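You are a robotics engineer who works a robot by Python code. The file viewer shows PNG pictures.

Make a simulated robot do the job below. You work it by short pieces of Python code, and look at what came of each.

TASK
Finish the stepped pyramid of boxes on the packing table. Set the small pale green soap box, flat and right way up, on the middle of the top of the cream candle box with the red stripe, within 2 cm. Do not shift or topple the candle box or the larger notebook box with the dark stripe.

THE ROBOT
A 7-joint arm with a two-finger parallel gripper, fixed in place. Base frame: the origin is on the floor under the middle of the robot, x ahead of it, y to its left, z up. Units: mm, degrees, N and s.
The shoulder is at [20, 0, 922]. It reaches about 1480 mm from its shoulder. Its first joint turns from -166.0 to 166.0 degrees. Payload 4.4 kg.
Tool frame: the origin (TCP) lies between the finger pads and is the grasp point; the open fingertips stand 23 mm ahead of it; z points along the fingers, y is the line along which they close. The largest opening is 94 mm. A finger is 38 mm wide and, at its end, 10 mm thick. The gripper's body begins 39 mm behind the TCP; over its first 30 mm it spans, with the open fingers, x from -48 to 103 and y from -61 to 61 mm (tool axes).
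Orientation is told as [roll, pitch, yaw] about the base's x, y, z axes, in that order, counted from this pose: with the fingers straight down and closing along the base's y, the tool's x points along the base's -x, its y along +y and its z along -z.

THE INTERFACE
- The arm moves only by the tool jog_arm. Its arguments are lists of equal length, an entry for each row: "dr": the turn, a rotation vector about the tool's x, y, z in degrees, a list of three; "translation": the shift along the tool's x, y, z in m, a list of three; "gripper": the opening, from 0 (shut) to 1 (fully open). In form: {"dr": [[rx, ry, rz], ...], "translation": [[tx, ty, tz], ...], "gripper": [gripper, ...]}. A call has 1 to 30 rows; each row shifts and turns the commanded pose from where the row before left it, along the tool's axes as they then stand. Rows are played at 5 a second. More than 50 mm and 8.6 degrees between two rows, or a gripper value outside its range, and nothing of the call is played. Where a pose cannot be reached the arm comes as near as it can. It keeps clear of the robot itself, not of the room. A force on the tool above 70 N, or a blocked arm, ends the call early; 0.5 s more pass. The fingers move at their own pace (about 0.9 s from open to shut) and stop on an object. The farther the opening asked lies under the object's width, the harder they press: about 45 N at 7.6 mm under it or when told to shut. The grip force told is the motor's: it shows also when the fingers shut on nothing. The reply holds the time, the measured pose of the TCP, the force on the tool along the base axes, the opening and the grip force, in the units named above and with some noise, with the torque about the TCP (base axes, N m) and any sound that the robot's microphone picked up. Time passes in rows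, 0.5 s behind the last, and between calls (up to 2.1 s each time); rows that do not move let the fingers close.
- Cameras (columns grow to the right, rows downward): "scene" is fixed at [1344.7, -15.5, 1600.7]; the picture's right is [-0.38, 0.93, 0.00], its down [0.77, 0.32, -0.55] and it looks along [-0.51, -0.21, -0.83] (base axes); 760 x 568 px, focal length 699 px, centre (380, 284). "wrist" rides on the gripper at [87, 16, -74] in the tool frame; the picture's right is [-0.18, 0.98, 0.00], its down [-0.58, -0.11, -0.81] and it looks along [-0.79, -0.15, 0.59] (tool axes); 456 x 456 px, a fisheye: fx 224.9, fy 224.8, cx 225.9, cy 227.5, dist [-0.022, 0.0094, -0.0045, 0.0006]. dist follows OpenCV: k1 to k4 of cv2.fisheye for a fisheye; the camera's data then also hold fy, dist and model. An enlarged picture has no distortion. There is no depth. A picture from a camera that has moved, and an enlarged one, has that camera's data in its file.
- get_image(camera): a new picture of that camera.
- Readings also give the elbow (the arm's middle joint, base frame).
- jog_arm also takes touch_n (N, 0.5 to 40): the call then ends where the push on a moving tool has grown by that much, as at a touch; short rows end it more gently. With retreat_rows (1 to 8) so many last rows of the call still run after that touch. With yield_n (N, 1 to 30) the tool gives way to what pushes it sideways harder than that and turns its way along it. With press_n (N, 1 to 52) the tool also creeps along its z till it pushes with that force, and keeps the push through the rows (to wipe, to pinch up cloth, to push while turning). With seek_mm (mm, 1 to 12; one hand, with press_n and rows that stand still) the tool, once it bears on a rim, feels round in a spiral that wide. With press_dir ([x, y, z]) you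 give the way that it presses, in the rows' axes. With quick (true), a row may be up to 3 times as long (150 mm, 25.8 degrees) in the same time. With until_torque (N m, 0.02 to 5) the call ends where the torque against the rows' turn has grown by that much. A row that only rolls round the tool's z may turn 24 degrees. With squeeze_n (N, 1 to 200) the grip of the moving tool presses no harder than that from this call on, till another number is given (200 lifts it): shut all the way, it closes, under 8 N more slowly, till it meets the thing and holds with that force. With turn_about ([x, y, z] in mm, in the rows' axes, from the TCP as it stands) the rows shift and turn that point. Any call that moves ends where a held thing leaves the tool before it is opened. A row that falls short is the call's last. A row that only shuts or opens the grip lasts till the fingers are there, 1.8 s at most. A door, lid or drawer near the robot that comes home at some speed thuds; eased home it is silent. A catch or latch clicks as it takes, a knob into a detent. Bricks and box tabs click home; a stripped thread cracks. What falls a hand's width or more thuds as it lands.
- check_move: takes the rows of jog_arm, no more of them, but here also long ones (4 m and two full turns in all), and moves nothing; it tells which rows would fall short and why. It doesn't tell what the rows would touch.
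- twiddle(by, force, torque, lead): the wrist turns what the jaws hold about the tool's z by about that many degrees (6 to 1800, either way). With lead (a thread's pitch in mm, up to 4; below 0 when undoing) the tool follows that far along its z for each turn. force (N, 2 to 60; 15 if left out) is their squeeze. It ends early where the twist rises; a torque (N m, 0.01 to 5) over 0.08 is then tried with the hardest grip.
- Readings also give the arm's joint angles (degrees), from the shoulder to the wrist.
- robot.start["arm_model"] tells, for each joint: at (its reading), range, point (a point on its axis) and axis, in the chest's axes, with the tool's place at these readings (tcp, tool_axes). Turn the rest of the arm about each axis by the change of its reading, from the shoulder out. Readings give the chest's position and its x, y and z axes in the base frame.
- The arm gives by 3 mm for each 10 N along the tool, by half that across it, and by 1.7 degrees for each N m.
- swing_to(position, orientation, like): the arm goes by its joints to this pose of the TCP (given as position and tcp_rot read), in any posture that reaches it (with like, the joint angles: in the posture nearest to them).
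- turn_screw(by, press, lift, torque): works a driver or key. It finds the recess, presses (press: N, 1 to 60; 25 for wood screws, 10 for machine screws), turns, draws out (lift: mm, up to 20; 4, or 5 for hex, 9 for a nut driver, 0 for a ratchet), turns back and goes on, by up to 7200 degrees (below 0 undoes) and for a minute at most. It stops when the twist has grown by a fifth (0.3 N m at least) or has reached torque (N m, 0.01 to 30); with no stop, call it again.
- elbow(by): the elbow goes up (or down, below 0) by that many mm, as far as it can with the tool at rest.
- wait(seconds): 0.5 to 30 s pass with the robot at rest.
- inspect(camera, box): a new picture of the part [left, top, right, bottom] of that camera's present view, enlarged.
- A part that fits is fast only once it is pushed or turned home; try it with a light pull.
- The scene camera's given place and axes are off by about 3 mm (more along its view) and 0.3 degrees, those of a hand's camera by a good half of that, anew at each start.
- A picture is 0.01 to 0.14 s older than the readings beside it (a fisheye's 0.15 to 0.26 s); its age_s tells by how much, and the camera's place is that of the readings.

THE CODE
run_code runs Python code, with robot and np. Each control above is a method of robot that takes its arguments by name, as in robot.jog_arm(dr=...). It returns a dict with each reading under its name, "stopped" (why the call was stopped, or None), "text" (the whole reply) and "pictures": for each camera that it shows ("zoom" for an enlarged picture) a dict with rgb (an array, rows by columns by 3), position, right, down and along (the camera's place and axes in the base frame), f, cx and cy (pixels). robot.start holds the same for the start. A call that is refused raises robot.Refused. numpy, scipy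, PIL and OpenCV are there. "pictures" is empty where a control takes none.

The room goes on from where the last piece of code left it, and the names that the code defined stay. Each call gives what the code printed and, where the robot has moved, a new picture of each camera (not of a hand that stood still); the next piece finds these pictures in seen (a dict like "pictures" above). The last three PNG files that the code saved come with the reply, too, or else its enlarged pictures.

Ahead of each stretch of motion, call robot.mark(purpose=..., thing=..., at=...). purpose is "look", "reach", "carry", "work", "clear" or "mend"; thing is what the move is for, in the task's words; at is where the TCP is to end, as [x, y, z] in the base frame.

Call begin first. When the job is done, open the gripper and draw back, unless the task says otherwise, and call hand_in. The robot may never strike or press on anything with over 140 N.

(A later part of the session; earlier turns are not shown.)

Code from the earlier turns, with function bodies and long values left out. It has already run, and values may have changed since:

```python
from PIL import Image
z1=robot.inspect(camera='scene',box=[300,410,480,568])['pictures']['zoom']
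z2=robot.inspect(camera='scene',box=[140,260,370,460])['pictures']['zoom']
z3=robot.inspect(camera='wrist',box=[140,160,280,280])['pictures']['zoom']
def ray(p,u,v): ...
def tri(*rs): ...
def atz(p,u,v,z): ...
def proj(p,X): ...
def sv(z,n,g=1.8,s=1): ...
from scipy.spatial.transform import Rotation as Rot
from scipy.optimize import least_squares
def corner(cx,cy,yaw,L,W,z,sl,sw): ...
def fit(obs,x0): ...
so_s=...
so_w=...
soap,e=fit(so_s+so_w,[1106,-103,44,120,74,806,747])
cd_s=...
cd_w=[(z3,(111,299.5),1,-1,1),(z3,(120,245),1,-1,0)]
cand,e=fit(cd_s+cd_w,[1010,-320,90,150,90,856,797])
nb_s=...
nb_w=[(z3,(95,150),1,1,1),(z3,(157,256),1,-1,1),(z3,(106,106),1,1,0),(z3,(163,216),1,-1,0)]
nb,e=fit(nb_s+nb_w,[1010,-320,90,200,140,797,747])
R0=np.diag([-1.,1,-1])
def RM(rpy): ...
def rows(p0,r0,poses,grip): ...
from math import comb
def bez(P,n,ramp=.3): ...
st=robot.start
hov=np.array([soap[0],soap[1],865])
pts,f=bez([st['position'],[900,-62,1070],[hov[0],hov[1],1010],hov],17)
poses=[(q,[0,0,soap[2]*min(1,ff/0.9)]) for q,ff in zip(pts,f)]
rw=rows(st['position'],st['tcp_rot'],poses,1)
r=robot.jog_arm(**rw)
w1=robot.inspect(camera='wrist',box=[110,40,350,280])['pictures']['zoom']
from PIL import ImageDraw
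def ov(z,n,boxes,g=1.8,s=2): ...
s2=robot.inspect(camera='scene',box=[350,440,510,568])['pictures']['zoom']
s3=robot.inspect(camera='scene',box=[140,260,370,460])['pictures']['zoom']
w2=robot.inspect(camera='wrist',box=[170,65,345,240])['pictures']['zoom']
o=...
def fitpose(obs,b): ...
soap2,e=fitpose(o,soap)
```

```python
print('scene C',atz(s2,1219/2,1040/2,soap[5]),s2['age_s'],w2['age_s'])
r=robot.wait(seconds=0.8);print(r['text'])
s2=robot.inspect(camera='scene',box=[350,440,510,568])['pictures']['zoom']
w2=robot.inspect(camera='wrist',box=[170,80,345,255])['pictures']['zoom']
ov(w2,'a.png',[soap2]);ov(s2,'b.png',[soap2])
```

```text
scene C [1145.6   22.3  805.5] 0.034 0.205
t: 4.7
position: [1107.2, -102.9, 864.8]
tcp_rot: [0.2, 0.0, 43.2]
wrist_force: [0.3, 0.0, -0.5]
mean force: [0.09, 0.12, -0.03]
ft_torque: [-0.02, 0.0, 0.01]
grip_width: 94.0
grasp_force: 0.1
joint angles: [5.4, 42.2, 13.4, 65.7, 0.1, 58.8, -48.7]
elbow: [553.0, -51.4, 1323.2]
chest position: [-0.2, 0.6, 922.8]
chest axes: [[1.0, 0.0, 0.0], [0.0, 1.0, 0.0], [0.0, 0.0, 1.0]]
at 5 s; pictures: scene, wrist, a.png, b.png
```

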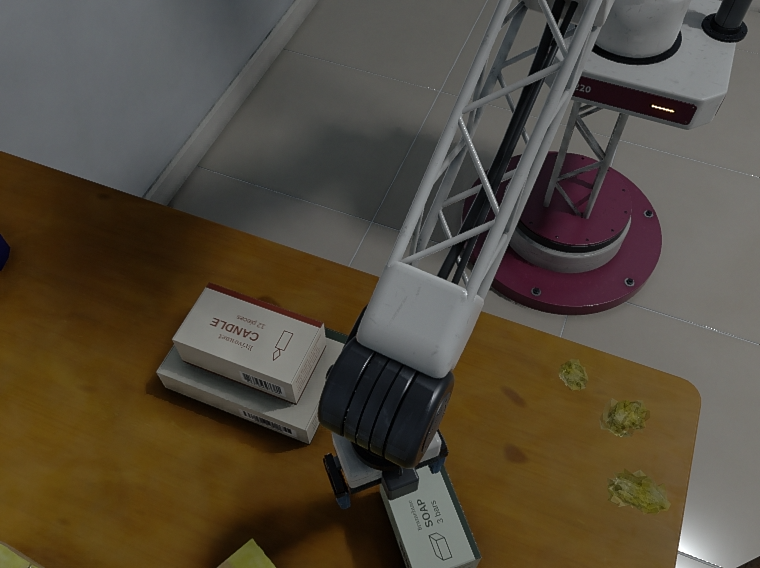

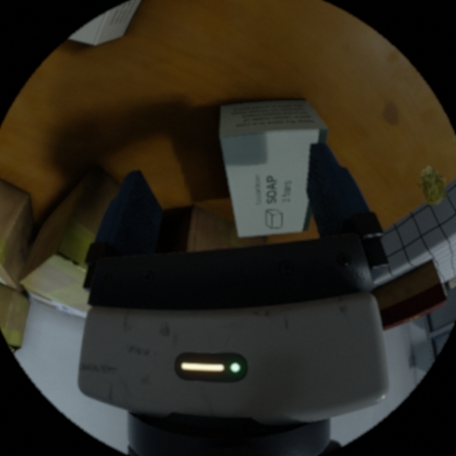

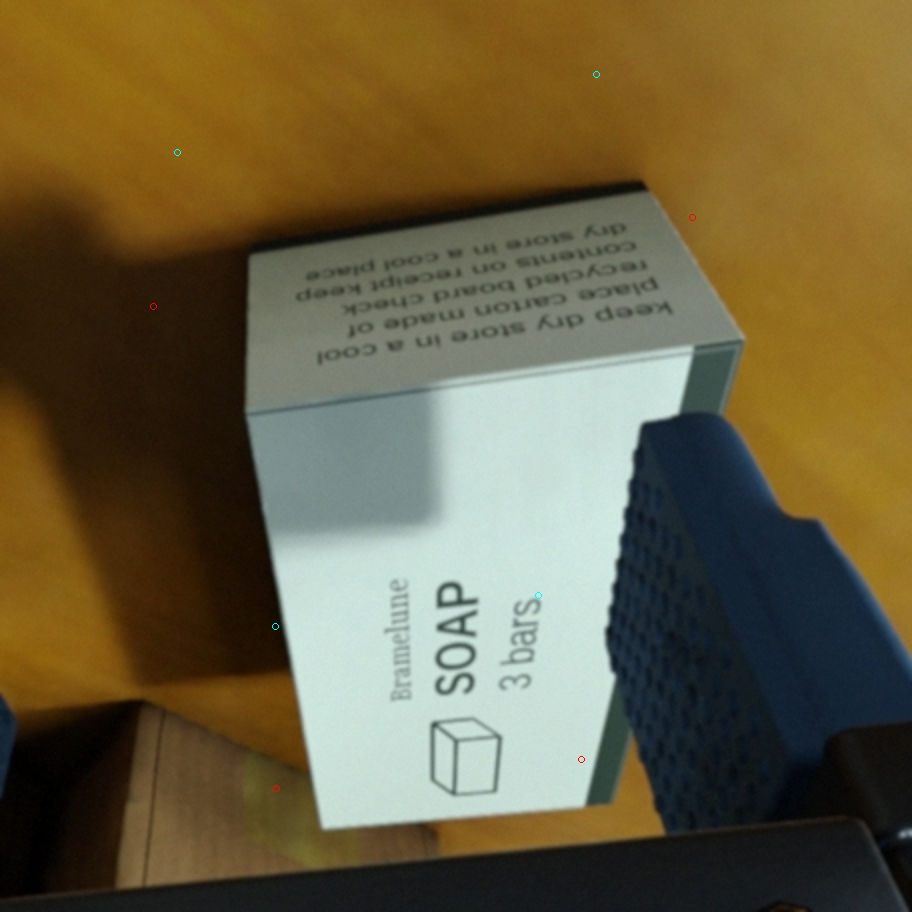

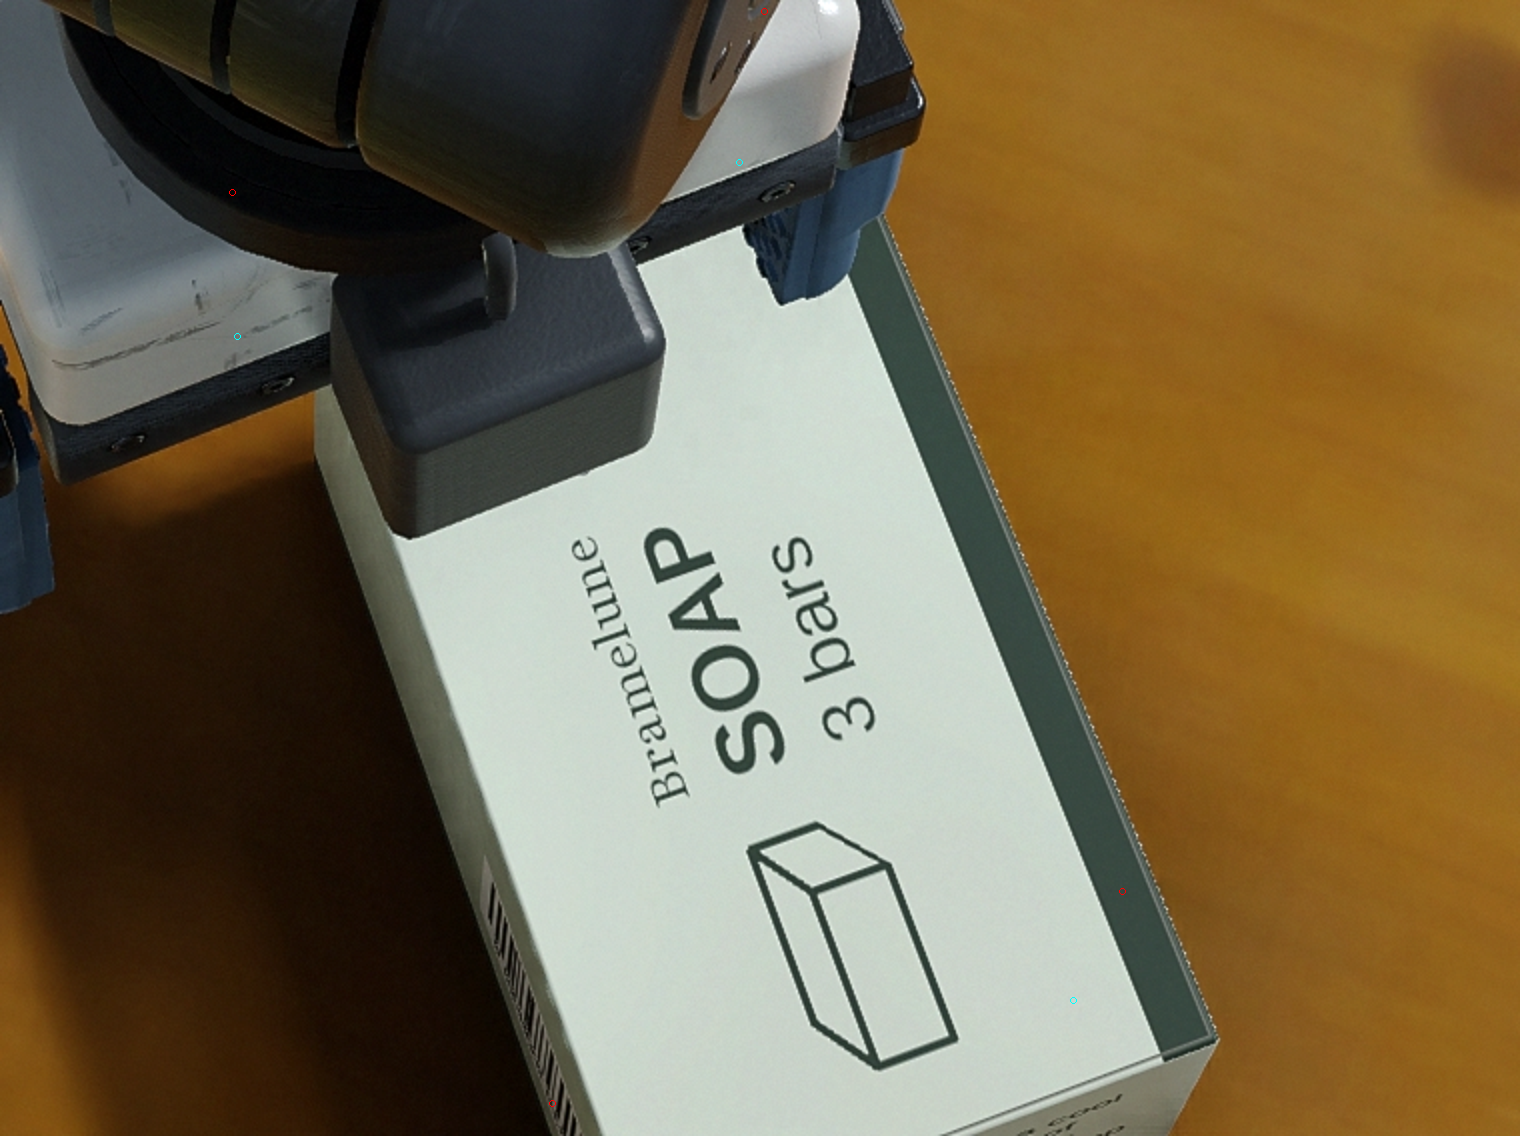

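```python
o=[(w2,(246/2,412/2),-1,-1,1),(w2,(745/2,337/2),-1,1,1),(w2,(613/2,804/2),1,1,1),(w2,(322/2,830/2),1,-1,1),(w2,(250/2,244/2),-1,-1,0),(w2,(644/2,179/2),-1,1,0)]
soap2,e=fitpose(o,soap2);print(soap2,e)
print(corner(*soap2[:6],1,1),tri(ray(w2,613/2,804/2),ray(s2,1219/2,1040/2)))
print(fit(o+[(s2,(1219/2,1040/2),1,1,1),(s2,(315/2,465/2),-1,-1,0)],soap2))
print('carton',atz(w2,143/2,700/2,746.3),atz(w2,435/2,835/2,746.3))
w3=robot.inspect(camera='wrist',box=[0,130,300,330])['pictures']['zoom']
ov(w2,'a.png',[soap2]);ov(s2,'b.png',[soap2],s=1);sv(robot.get_image(camera='wrist')['pictures']['wrist'],'c.png',2.2,2)
```

```text
[1119.7  -42.2   41.2  120.2   75.3  805.5  746.3] 3.167649400592893
[1140.2   25.7  805.5] (array([1143.2,   24.2,  805.7]), [3.0, 3.0])
(array([1121.6,  -42.5,   40.5,  121.1,   76.9,  805. ,  742.1]), np.float64(4.822777314230204))
carton [1233.2  -69.   746.3] [1242.7   63.1  746.3]
at 5 s; pictures: a.png, b.png, c.png
```

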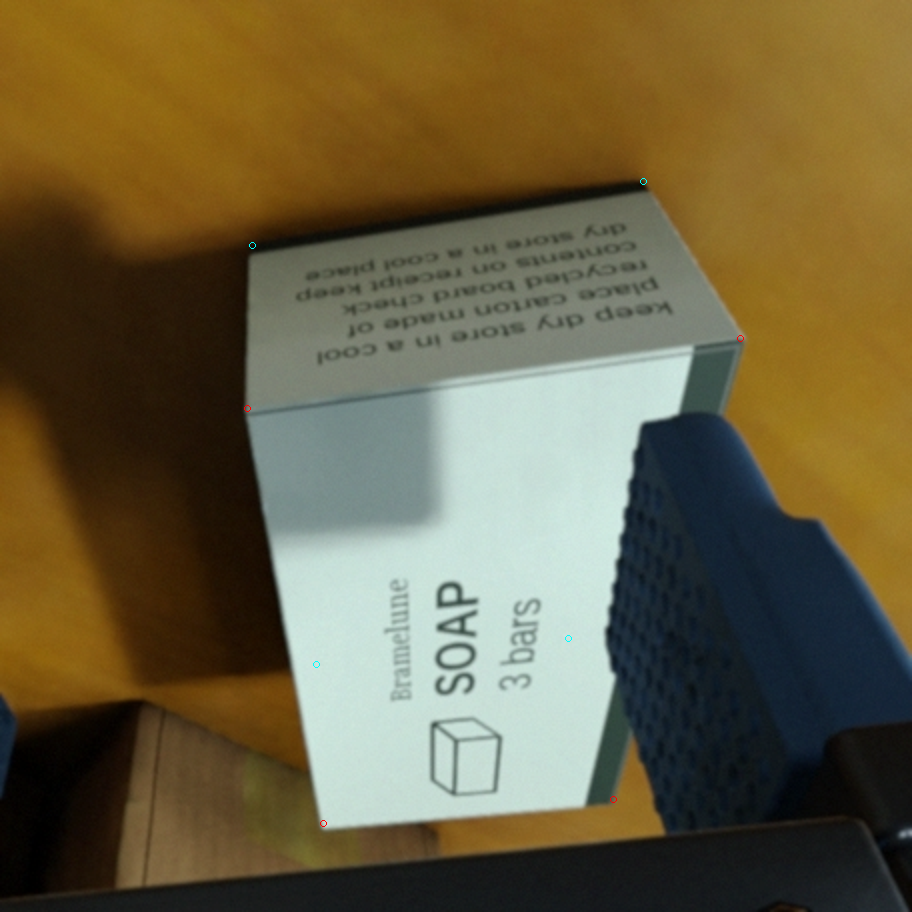

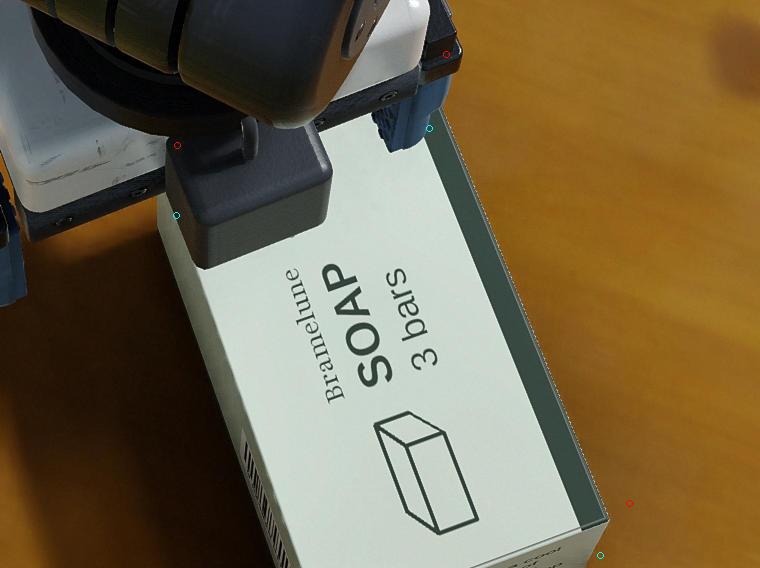

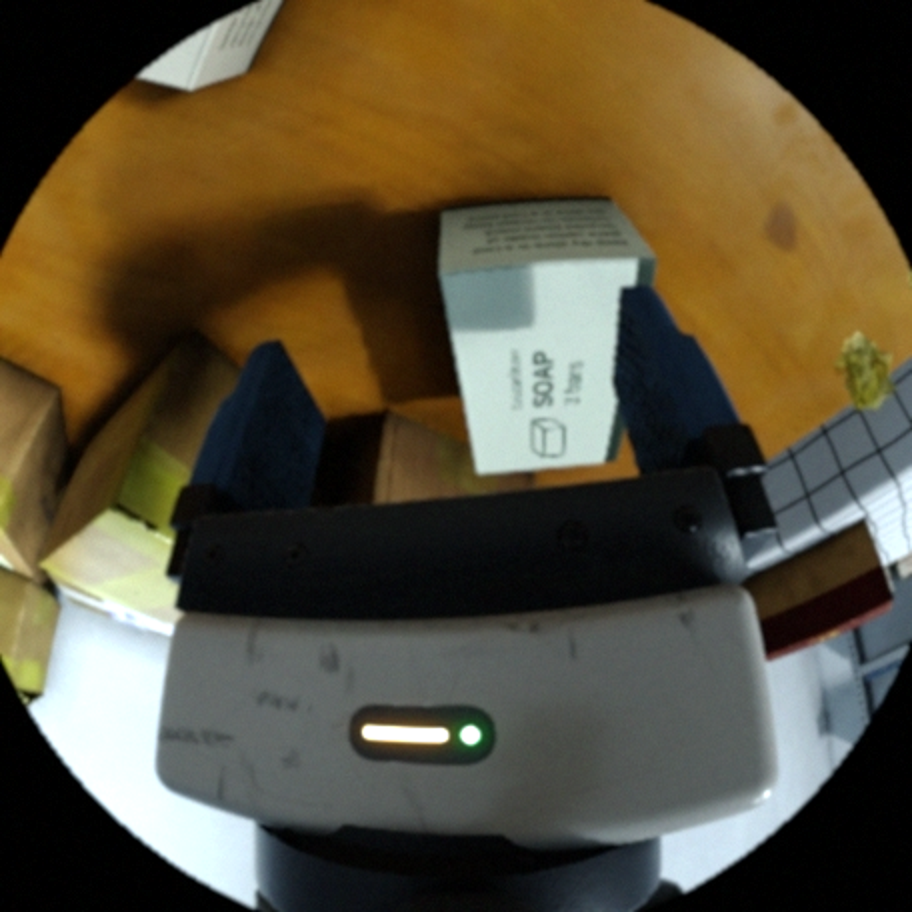

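```python
P=np.array(r['position']);R=RM(r['tcp_rot'])
for n,p,uv in [('wL',w1,(213/2,597/2)),('wR',w1,(657/2,522/2)),('wR2',w2,(642/2,422/2)),('sR',s2,(783/2,304/2)),('sL',s2,(53/2,592/2))]:
    print(n,R.T@(atz(p,*uv,P[2]-23)-P))
print('soap in tool (wrist)',R.T@(np.r_[soap2[:2],soap2[5]]-P))
ss,e=fitpose([(s2,(1219/2,1040/2),1,1,1),(s2,(315/2,465/2),-1,-1,0)],soap2);print(ss,e,R.T@(np.r_[ss[:2],ss[5]]-P))
```

```text
wL [ 20.8 -44.7  22.8]
wR [21.4 50.2 23.2]
wR2 [21.2 50.6 23.2]
sR [-20.9  44.5  23.2]
sL [-21.8 -52.1  22.8]
soap in tool (wrist) [-50.7  35.4  59.5]
[1125.7  -45.5   41.6  120.2   75.3  805.5  746.3] 0.9601441311204155 [-52.7  29.   59.4]
at 5 s; pictures: none, as the robot has not moved
```

```python
G=P+R@np.array([-51.5,32.7,59.5]);G[2]=783;print(G)
pts,f=bez([P,[G[0],G[1],865],[G[0],G[1],865],[G[0],G[1],850],[G[0],G[1],825],G],11)
print(pts)
poses=[(q,[0,0,43.2+(41.3-43.2)*min(1,ff/.5)]) for q,ff in zip(pts,f)]
robot.mark(purpose='reach',thing='pale green soap box',at=G.tolist())
r=robot.jog_arm(**rows(P,r['tcp_rot'],poses,1));print(r['text'])
w4=robot.inspect(camera='wrist',box=[70,30,390,350])['pictures']['zoom'];sv(w4,'a.png',2,2)
```

```text
[1122.2  -43.7  783. ]
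[[1107.8 -100.4  864.8]
 [1109.8  -92.8  864.8]
 [1113.   -80.1  864.8]
 [1117.2  -63.3  863.9]
 [1121.1  -48.2  857.6]
 [1122.1  -44.1  841.1]
 [1122.2  -43.7  823.8]
 [1122.2  -43.7  806.6]
 [1122.2  -43.7  793.5]
 [1122.2  -43.7  785.6]
 [1122.2  -43.7  783. ]]
t: 7.3
position: [1122.9, -44.1, 784.7]
tcp_rot: [-0.3, 0.2, 41.6]
wrist_force: [-0.3, 0.1, 0.2]
ft_torque: [0.02, 0.01, -0.01]
grip_width: 94.0
grasp_force: 0.1
joint angles: [2.2, 46.2, 15.0, 63.8, -0.4, 55.1, -43.7]
elbow: [584.3, -23.4, 1279.8]
joints allow a turn about the tool's z of: [210.0, -120.0]
chest position: [-0.2, 0.6, 922.8]
chest axes: [[1.0, 0.0, 0.0], [0.0, 1.0, 0.0], [0.0, 0.0, 1.0]]
at 7 s; pictures: scene, wrist, a.png
```

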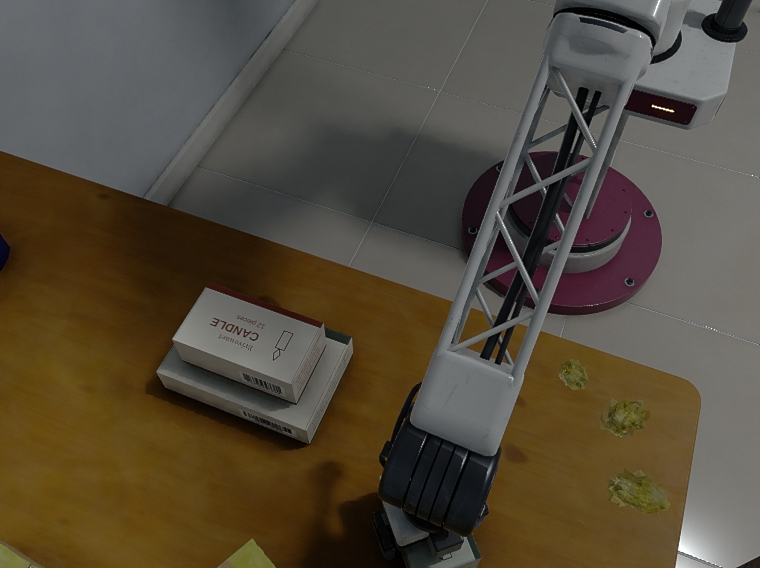

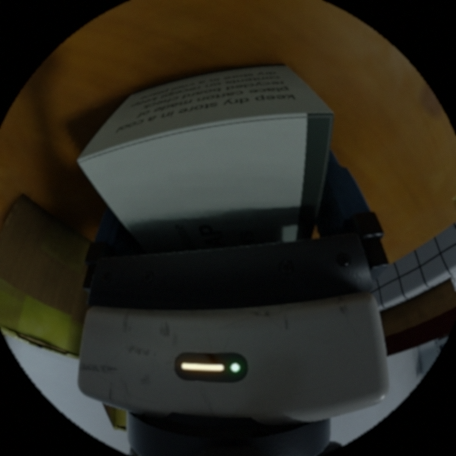

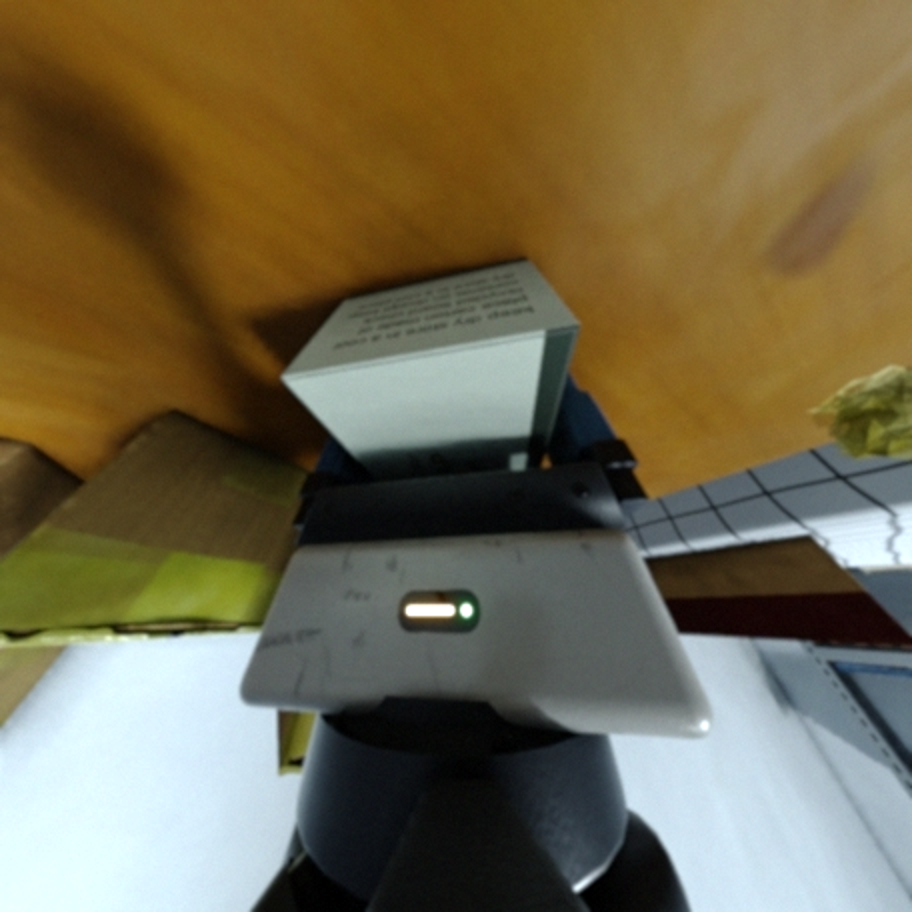

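```python
r=robot.jog_arm(dr=[[0,0,0]],translation=[[0,0,0]],gripper=[0],squeeze_n=20);print(r['text'])
P=np.array(r['position']);R=RM(r['tcp_rot'])
for uv in [(281/2,377/2),(581/2,324/2)]: print(R.T@(atz(w4,*uv,805.5)-P))
s4=robot.inspect(camera='scene',box=[360,478,500,568])['pictures']['zoom'];sv(s4,'a.png',2,1)
w5=robot.inspect(camera='wrist',box=[70,30,390,350])['pictures']['zoom'];sv(w5,'b.png',2,2)
```

```text
t: 9.1
position: [1122.9, -44.2, 784.4]
tcp_rot: [-0.1, 0.2, 41.0]
wrist_force: [-0.5, 0.9, 0.2]
mean force: [-0.13, 0.05, 0.02]
ft_torque: [-0.02, 0.02, -0.01]
grip_width: 74.0
grasp_force: 18.0
joint angles: [2.3, 46.2, 14.9, 63.7, -0.3, 55.2, -43.2]
elbow: [584.3, -23.4, 1279.8]
joints allow a turn about the tool's z of: [210.0, -120.0]
chest position: [-0.2, 0.6, 922.8]
chest axes: [[1.0, 0.0, 0.0], [0.0, 1.0, 0.0], [0.0, 0.0, 1.0]]
[ 61.2 -39.4 -20.8]
[ 61.4  40.9 -21. ]
at 9 s; pictures: scene, wrist, a.png, b.png
```

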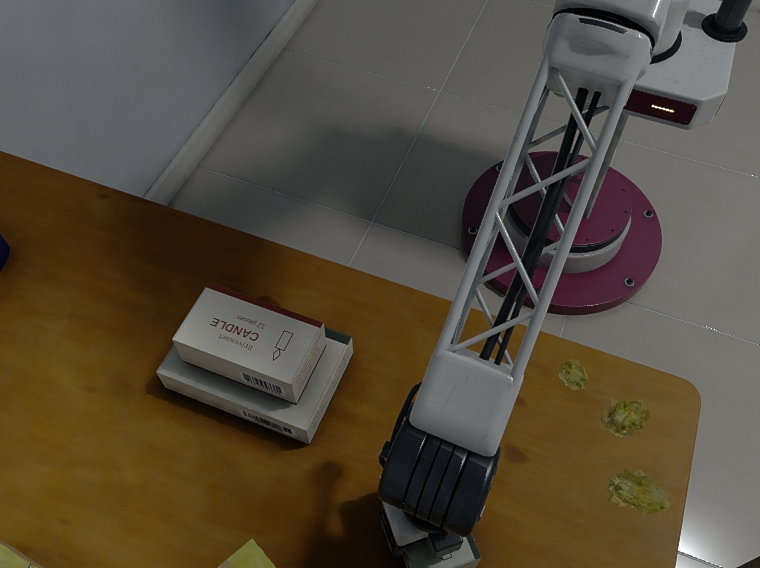

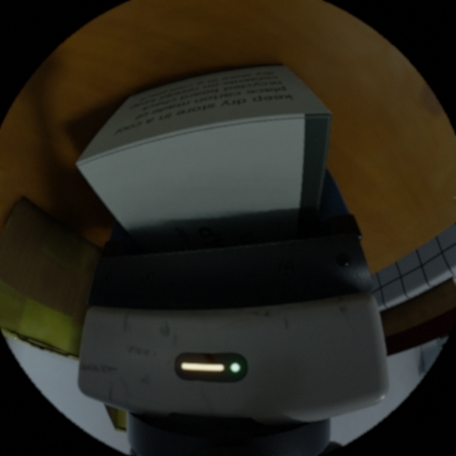

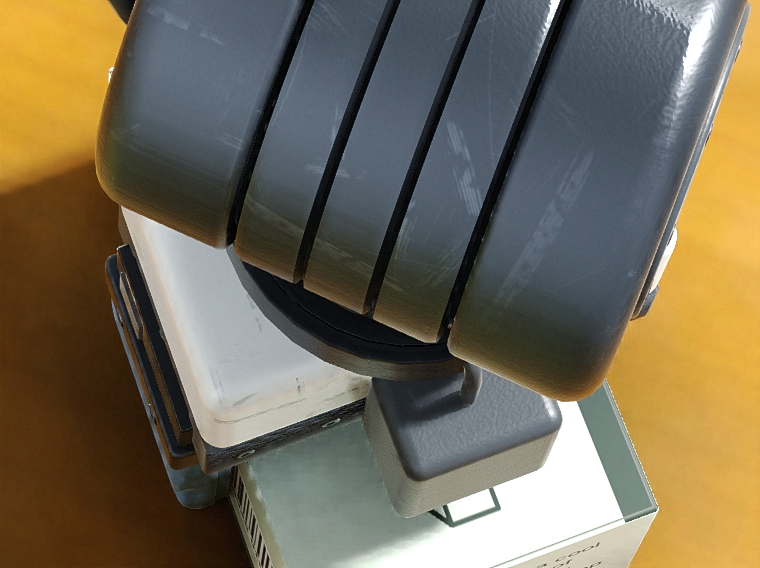

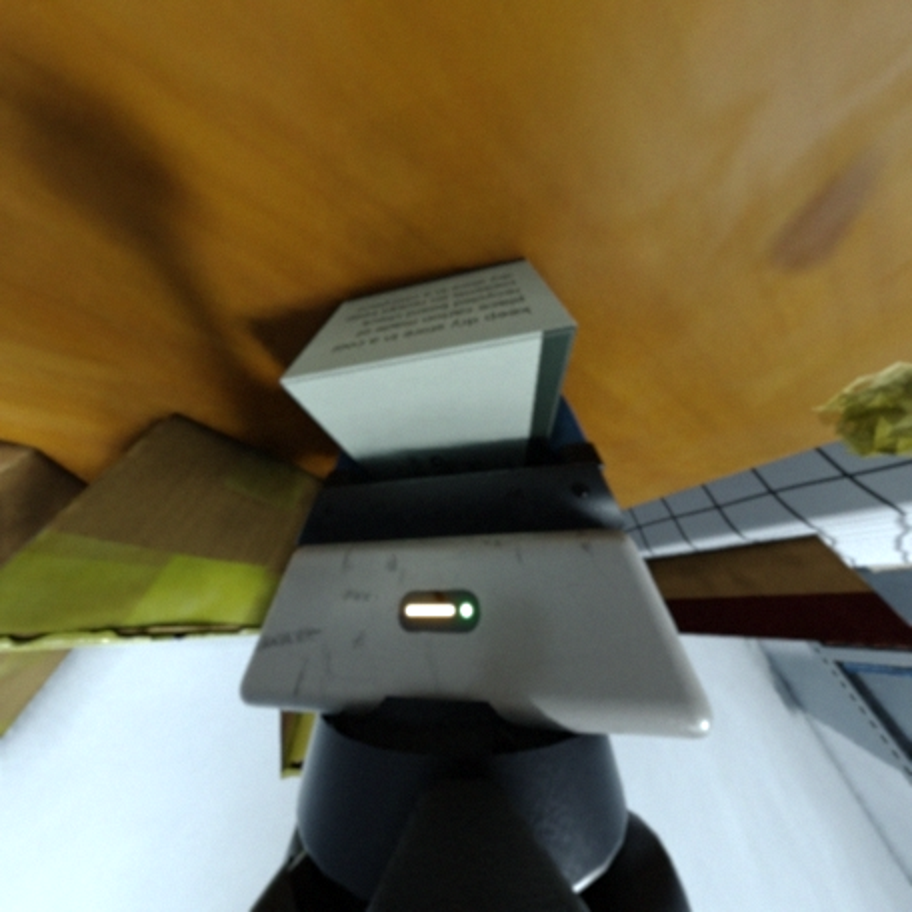

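```python
T=np.array([1011.5,-322.5,894.])
H=T+[0,0,20]
pts,f=bez([P,P+[0,0,120],[P[0]-15,P[1]-25,990],[T[0]+20,T[1]+60,965],[T[0],T[1],965],H],18)
print(pts)
ss_=lambda x:(lambda t:t*t*(3-2*t))(np.clip(x,0,1))
r0=np.array(r['tcp_rot'])
poses=[(q,r0+(np.array([0,0,90.3])-r0)*ss_((ff-.1)/.82)) for q,ff in zip(pts,f)]
rw=rows(P,r0,poses,0)
c=robot.check_move(**rw)['text'];print(c,np.linalg.norm(rw['dr'],axis=1).max())
assert 'every row is in reach' in c and all(q[2]>912 for q in pts if q[1]<-150)
robot.mark(purpose='carry',thing='pale green soap box',at=T.tolist())
r=robot.jog_arm(**rw);print(r['text'])
s5=robot.inspect(camera='scene',box=[120,240,370,460])['pictures']['zoom']
ov(s5,'a.png',[cand,nb])
w6=robot.inspect(camera='wrist',box=[70,20,350,300])['pictures']['zoom'];ov(w6,'b.png',[cand,nb])
```

```text
[[1122.9  -44.2  787.6]
 [1122.8  -44.3  797. ]
 [1122.5  -44.9  812.8]
 [1121.4  -47.1  834.7]
 [1118.7  -52.9  862.3]
 [1112.7  -66.2  893. ]
 [1103.8  -87.   918.3]
 [1092.7 -113.3  936.7]
 [1080.7 -142.7  948.9]
 [1068.3 -173.5  956.3]
 [1055.9 -205.   959.8]
 [1043.5 -236.7  960. ]
 [1031.4 -268.3  956.5]
 [1021.8 -294.1  949.6]
 [1015.1 -312.2  939.1]
 [1012.1 -320.6  926.4]
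 [1011.5 -322.4  917.2]
 [1011.5 -322.5  914. ]]
every row is in reach 7.0812504996230885
t: 13.0
position: [1011.2, -323.8, 910.9]
tcp_rot: [-0.4, 0.0, 90.5]
wrist_force: [0.3, 0.2, -2.8]
ft_torque: [0.02, 0.02, 0.03]
grip_width: 74.2
grasp_force: 18.0
joint angles: [18.1, 34.9, 15.9, 71.1, 0.1, 57.9, -108.6]
elbow: [484.1, -151.8, 1374.2]
joints allow a turn about the tool's z of: [280.0, -60.0]
chest position: [-0.2, 0.6, 922.8]
chest axes: [[1.0, 0.0, 0.0], [0.0, 1.0, 0.0], [0.0, 0.0, 1.0]]
at 13 s; pictures: scene, wrist, a.png, b.png
```

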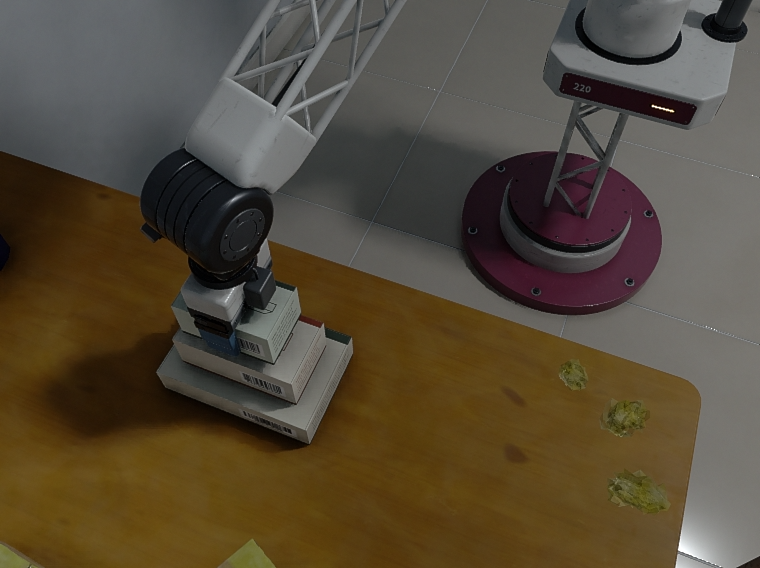

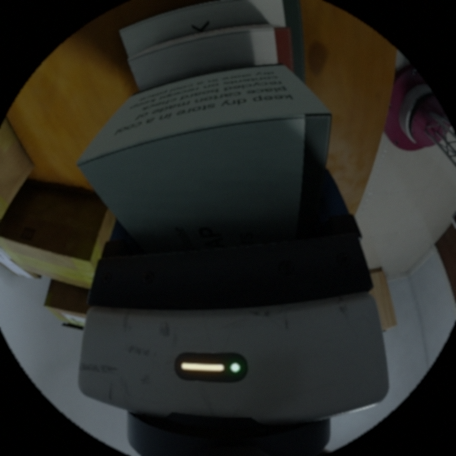

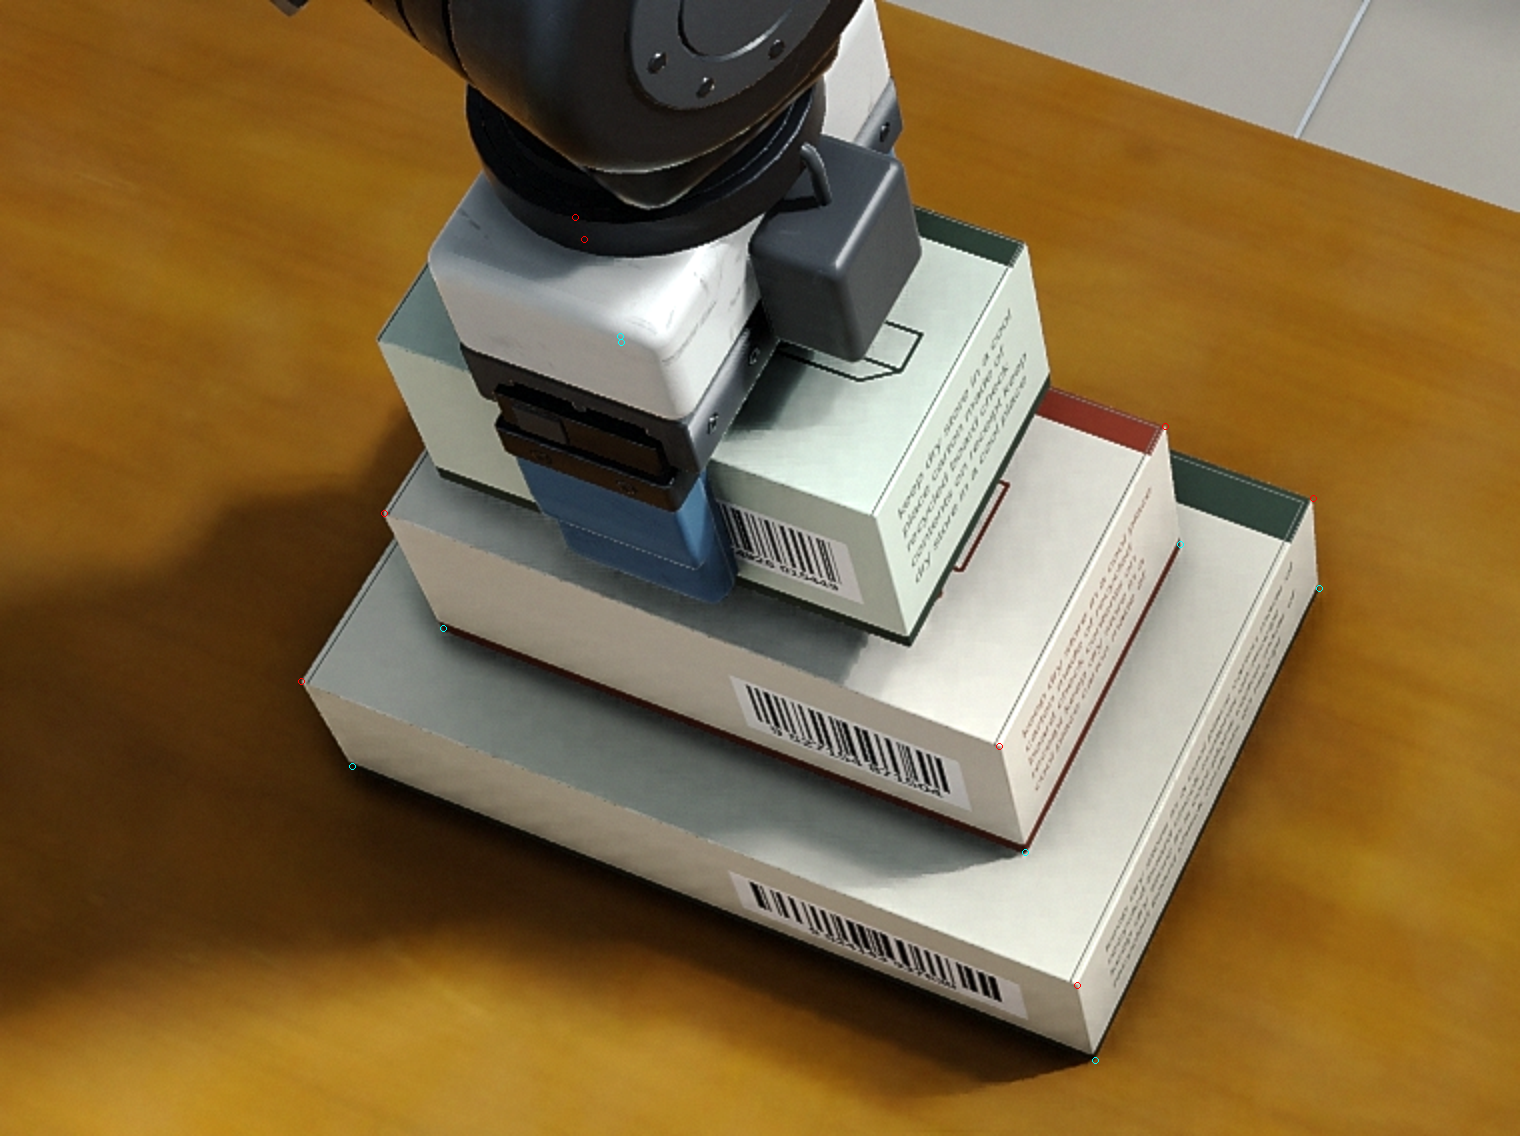

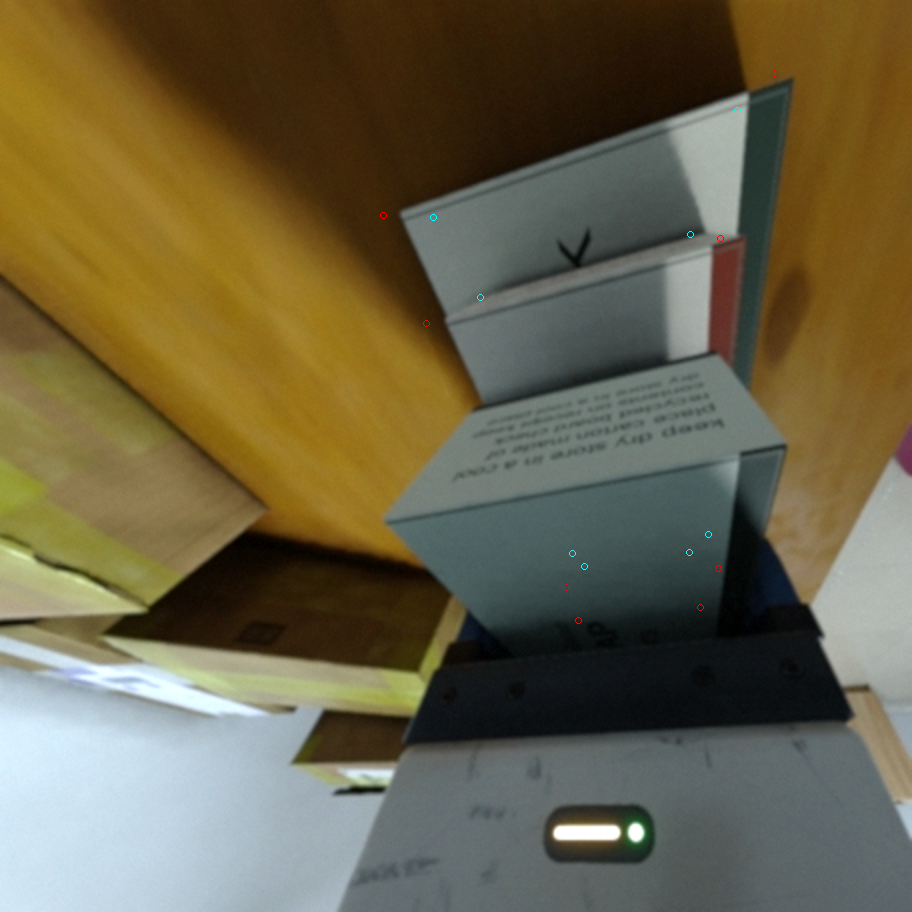

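```python
P=np.array(r['position']);dz=P[2]-784.4
b=np.r_[P[:2],90.3,soap[3:5],soap[5:]+dz]
o=[(s5,(377/2,339/2),-1,-1,1),(s5,(876/2,515/2),1,-1,1),(s5,(1027/2,244/2),1,1,1),(s5,(440/2,476/2),-1,-1,0),(s5,(910/2,647/2),1,-1,0),(s5,(1052/2,385/2),1,1,0)]
hs,e=fitpose(o,b);print(hs,e,'scene offset',hs[:2]-cand[:2])
cw=[atz(w6,447/2,322/2,cand[5]),atz(w6,746/2,235/2,cand[5])];sw=[atz(w6,385/2,521/2,b[5]),atz(w6,788/2,445/2,b[5])]
print(cw,sw,'wrist offset',np.mean(sw,0)[:2]-np.mean(cw,0)[:2]-[0,20])
```

```text
[1014.1 -328.6   90.5  120.2   75.3  932.   872.8] 2.568359291586148 scene offset [-0.2 -4.6]
[array([1052.9, -403.2,  855.9]), array([ 963. , -403.8,  855.9])] [array([1051.5, -383.2,  932. ]), array([ 971.1, -384.2,  932. ])] wrist offset [ 3.4 -0.2]
at 13 s; pictures: none, as the robot has not moved
```

```python
E=P[:2]+[-1.3,2.3];r0=np.array(r['tcp_rot'])
zs=[907.5,903.5,900,897.5,896,894.8,893.6,892.4,891.2,890,888.8]
poses=[(np.r_[P[:2]+(E-P[:2])*min(1,(i+1)/3),z],r0+(np.array([0,0,90.3])-r0)*min(1,(i+1)/3)) for i,z in enumerate(zs)]
robot.mark(purpose='carry',thing='pale green soap box',at=[float(E[0]),float(E[1]),894.])
r=robot.jog_arm(**rows(P,r0,poses,0),touch_n=3.5);print(r['text'])
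s6=robot.inspect(camera='scene',box=[120,240,370,460])['pictures']['zoom']
ov(s6,'a.png',[cand,nb])
```

```text
t: 15.8
position: [1012.1, -319.7, 892.5]
tcp_rot: [0.0, 0.2, 90.5]
wrist_force: [-0.5, 0.6, -2.7]
ft_torque: [0.03, 0.0, -0.01]
grip_width: 74.2
grasp_force: 17.3
joint angles: [17.9, 35.4, 16.4, 71.2, -0.2, 57.0, -108.2]
elbow: [488.9, -152.3, 1366.4]
joints allow a turn about the tool's z of: [280.0, -60.0]
chest position: [-0.2, 0.6, 922.8]
chest axes: [[1.0, 0.0, 0.0], [0.0, 1.0, 0.0], [0.0, 0.0, 1.0]]
stopped in row 11: the force on the tool changed by as much as was asked; the commanded pose now lies on the row's line, as far along as the tool got
at 16 s; pictures: scene, wrist, a.png
```

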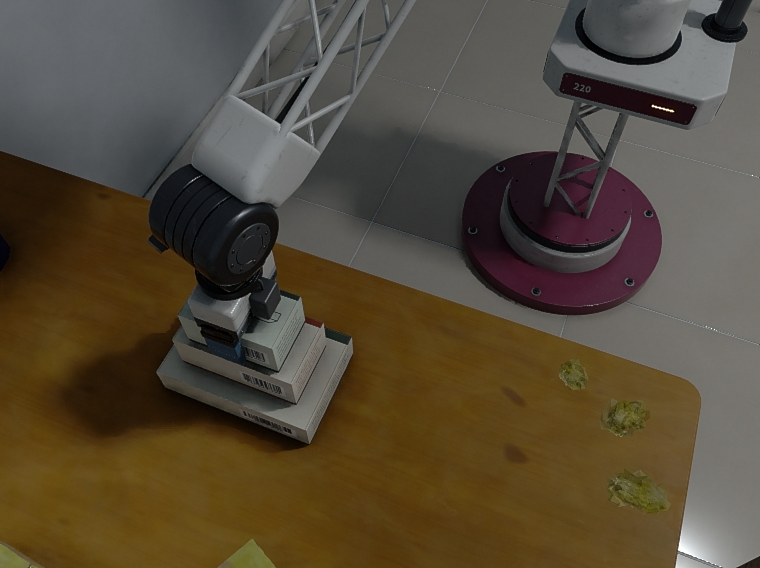

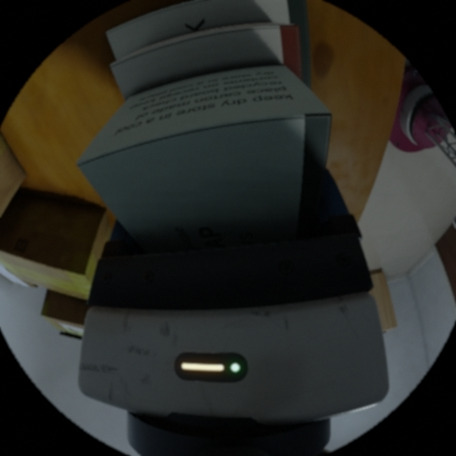

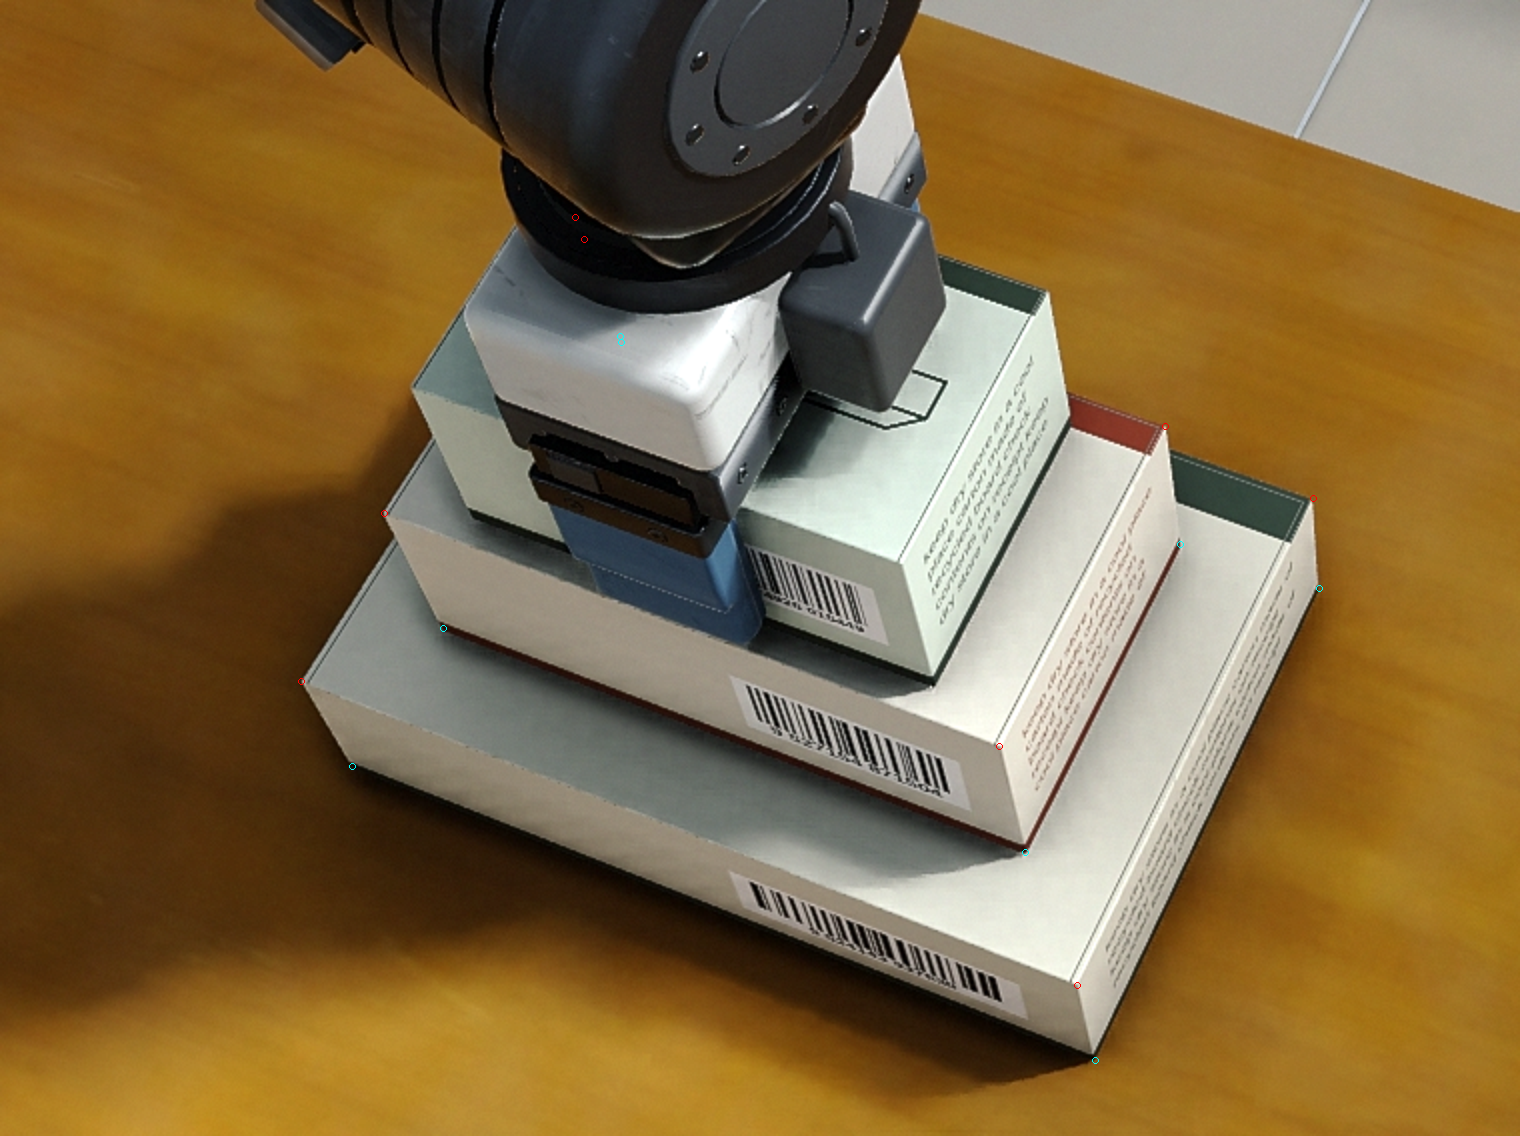

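```python
P=np.array(r['position']);r0=np.array(r['tcp_rot'])
Q=P-[0,0,0.8];End=Q+[-60,15,150]
pts,f=bez([Q,Q+[0,0,70],Q+[0,0,100],Q+[0,0,125],End],9)
poses=[(Q,r0),(Q,r0)]+[(q,r0) for q in pts]
robot.mark(purpose='clear',thing='pale green soap box',at=End.tolist())
r=robot.jog_arm(**rows(P,r0,poses,[0]+[1]*(len(poses)-1)));print(r['text'])
s7=robot.inspect(camera='scene',box=[120,240,370,460])['pictures']['zoom']
ideal=np.r_[cand[:3],soap[3:5],cand[5]+soap[5]-soap[6],cand[5]]
ov(s7,'a.png',[cand,nb,ideal])
```

```text
t: 18.7
position: [950.4, -306.7, 1042.9]
tcp_rot: [0.0, 0.2, 90.5]
wrist_force: [-0.6, 0.3, 0.1]
ft_torque: [-0.04, 0.02, -0.03]
grip_width: 94.0
grasp_force: 0.1
joint angles: [18.2, 25.3, 14.8, 76.4, -0.2, 63.5, -108.6]
elbow: [400.6, -125.9, 1454.9]
joints allow a turn about the tool's z of: [280.0, -60.0]
chest position: [-0.2, 0.6, 922.8]
chest axes: [[1.0, 0.0, 0.0], [0.0, 1.0, 0.0], [0.0, 0.0, 1.0]]
at 19 s; pictures: scene, wrist, a.png
```

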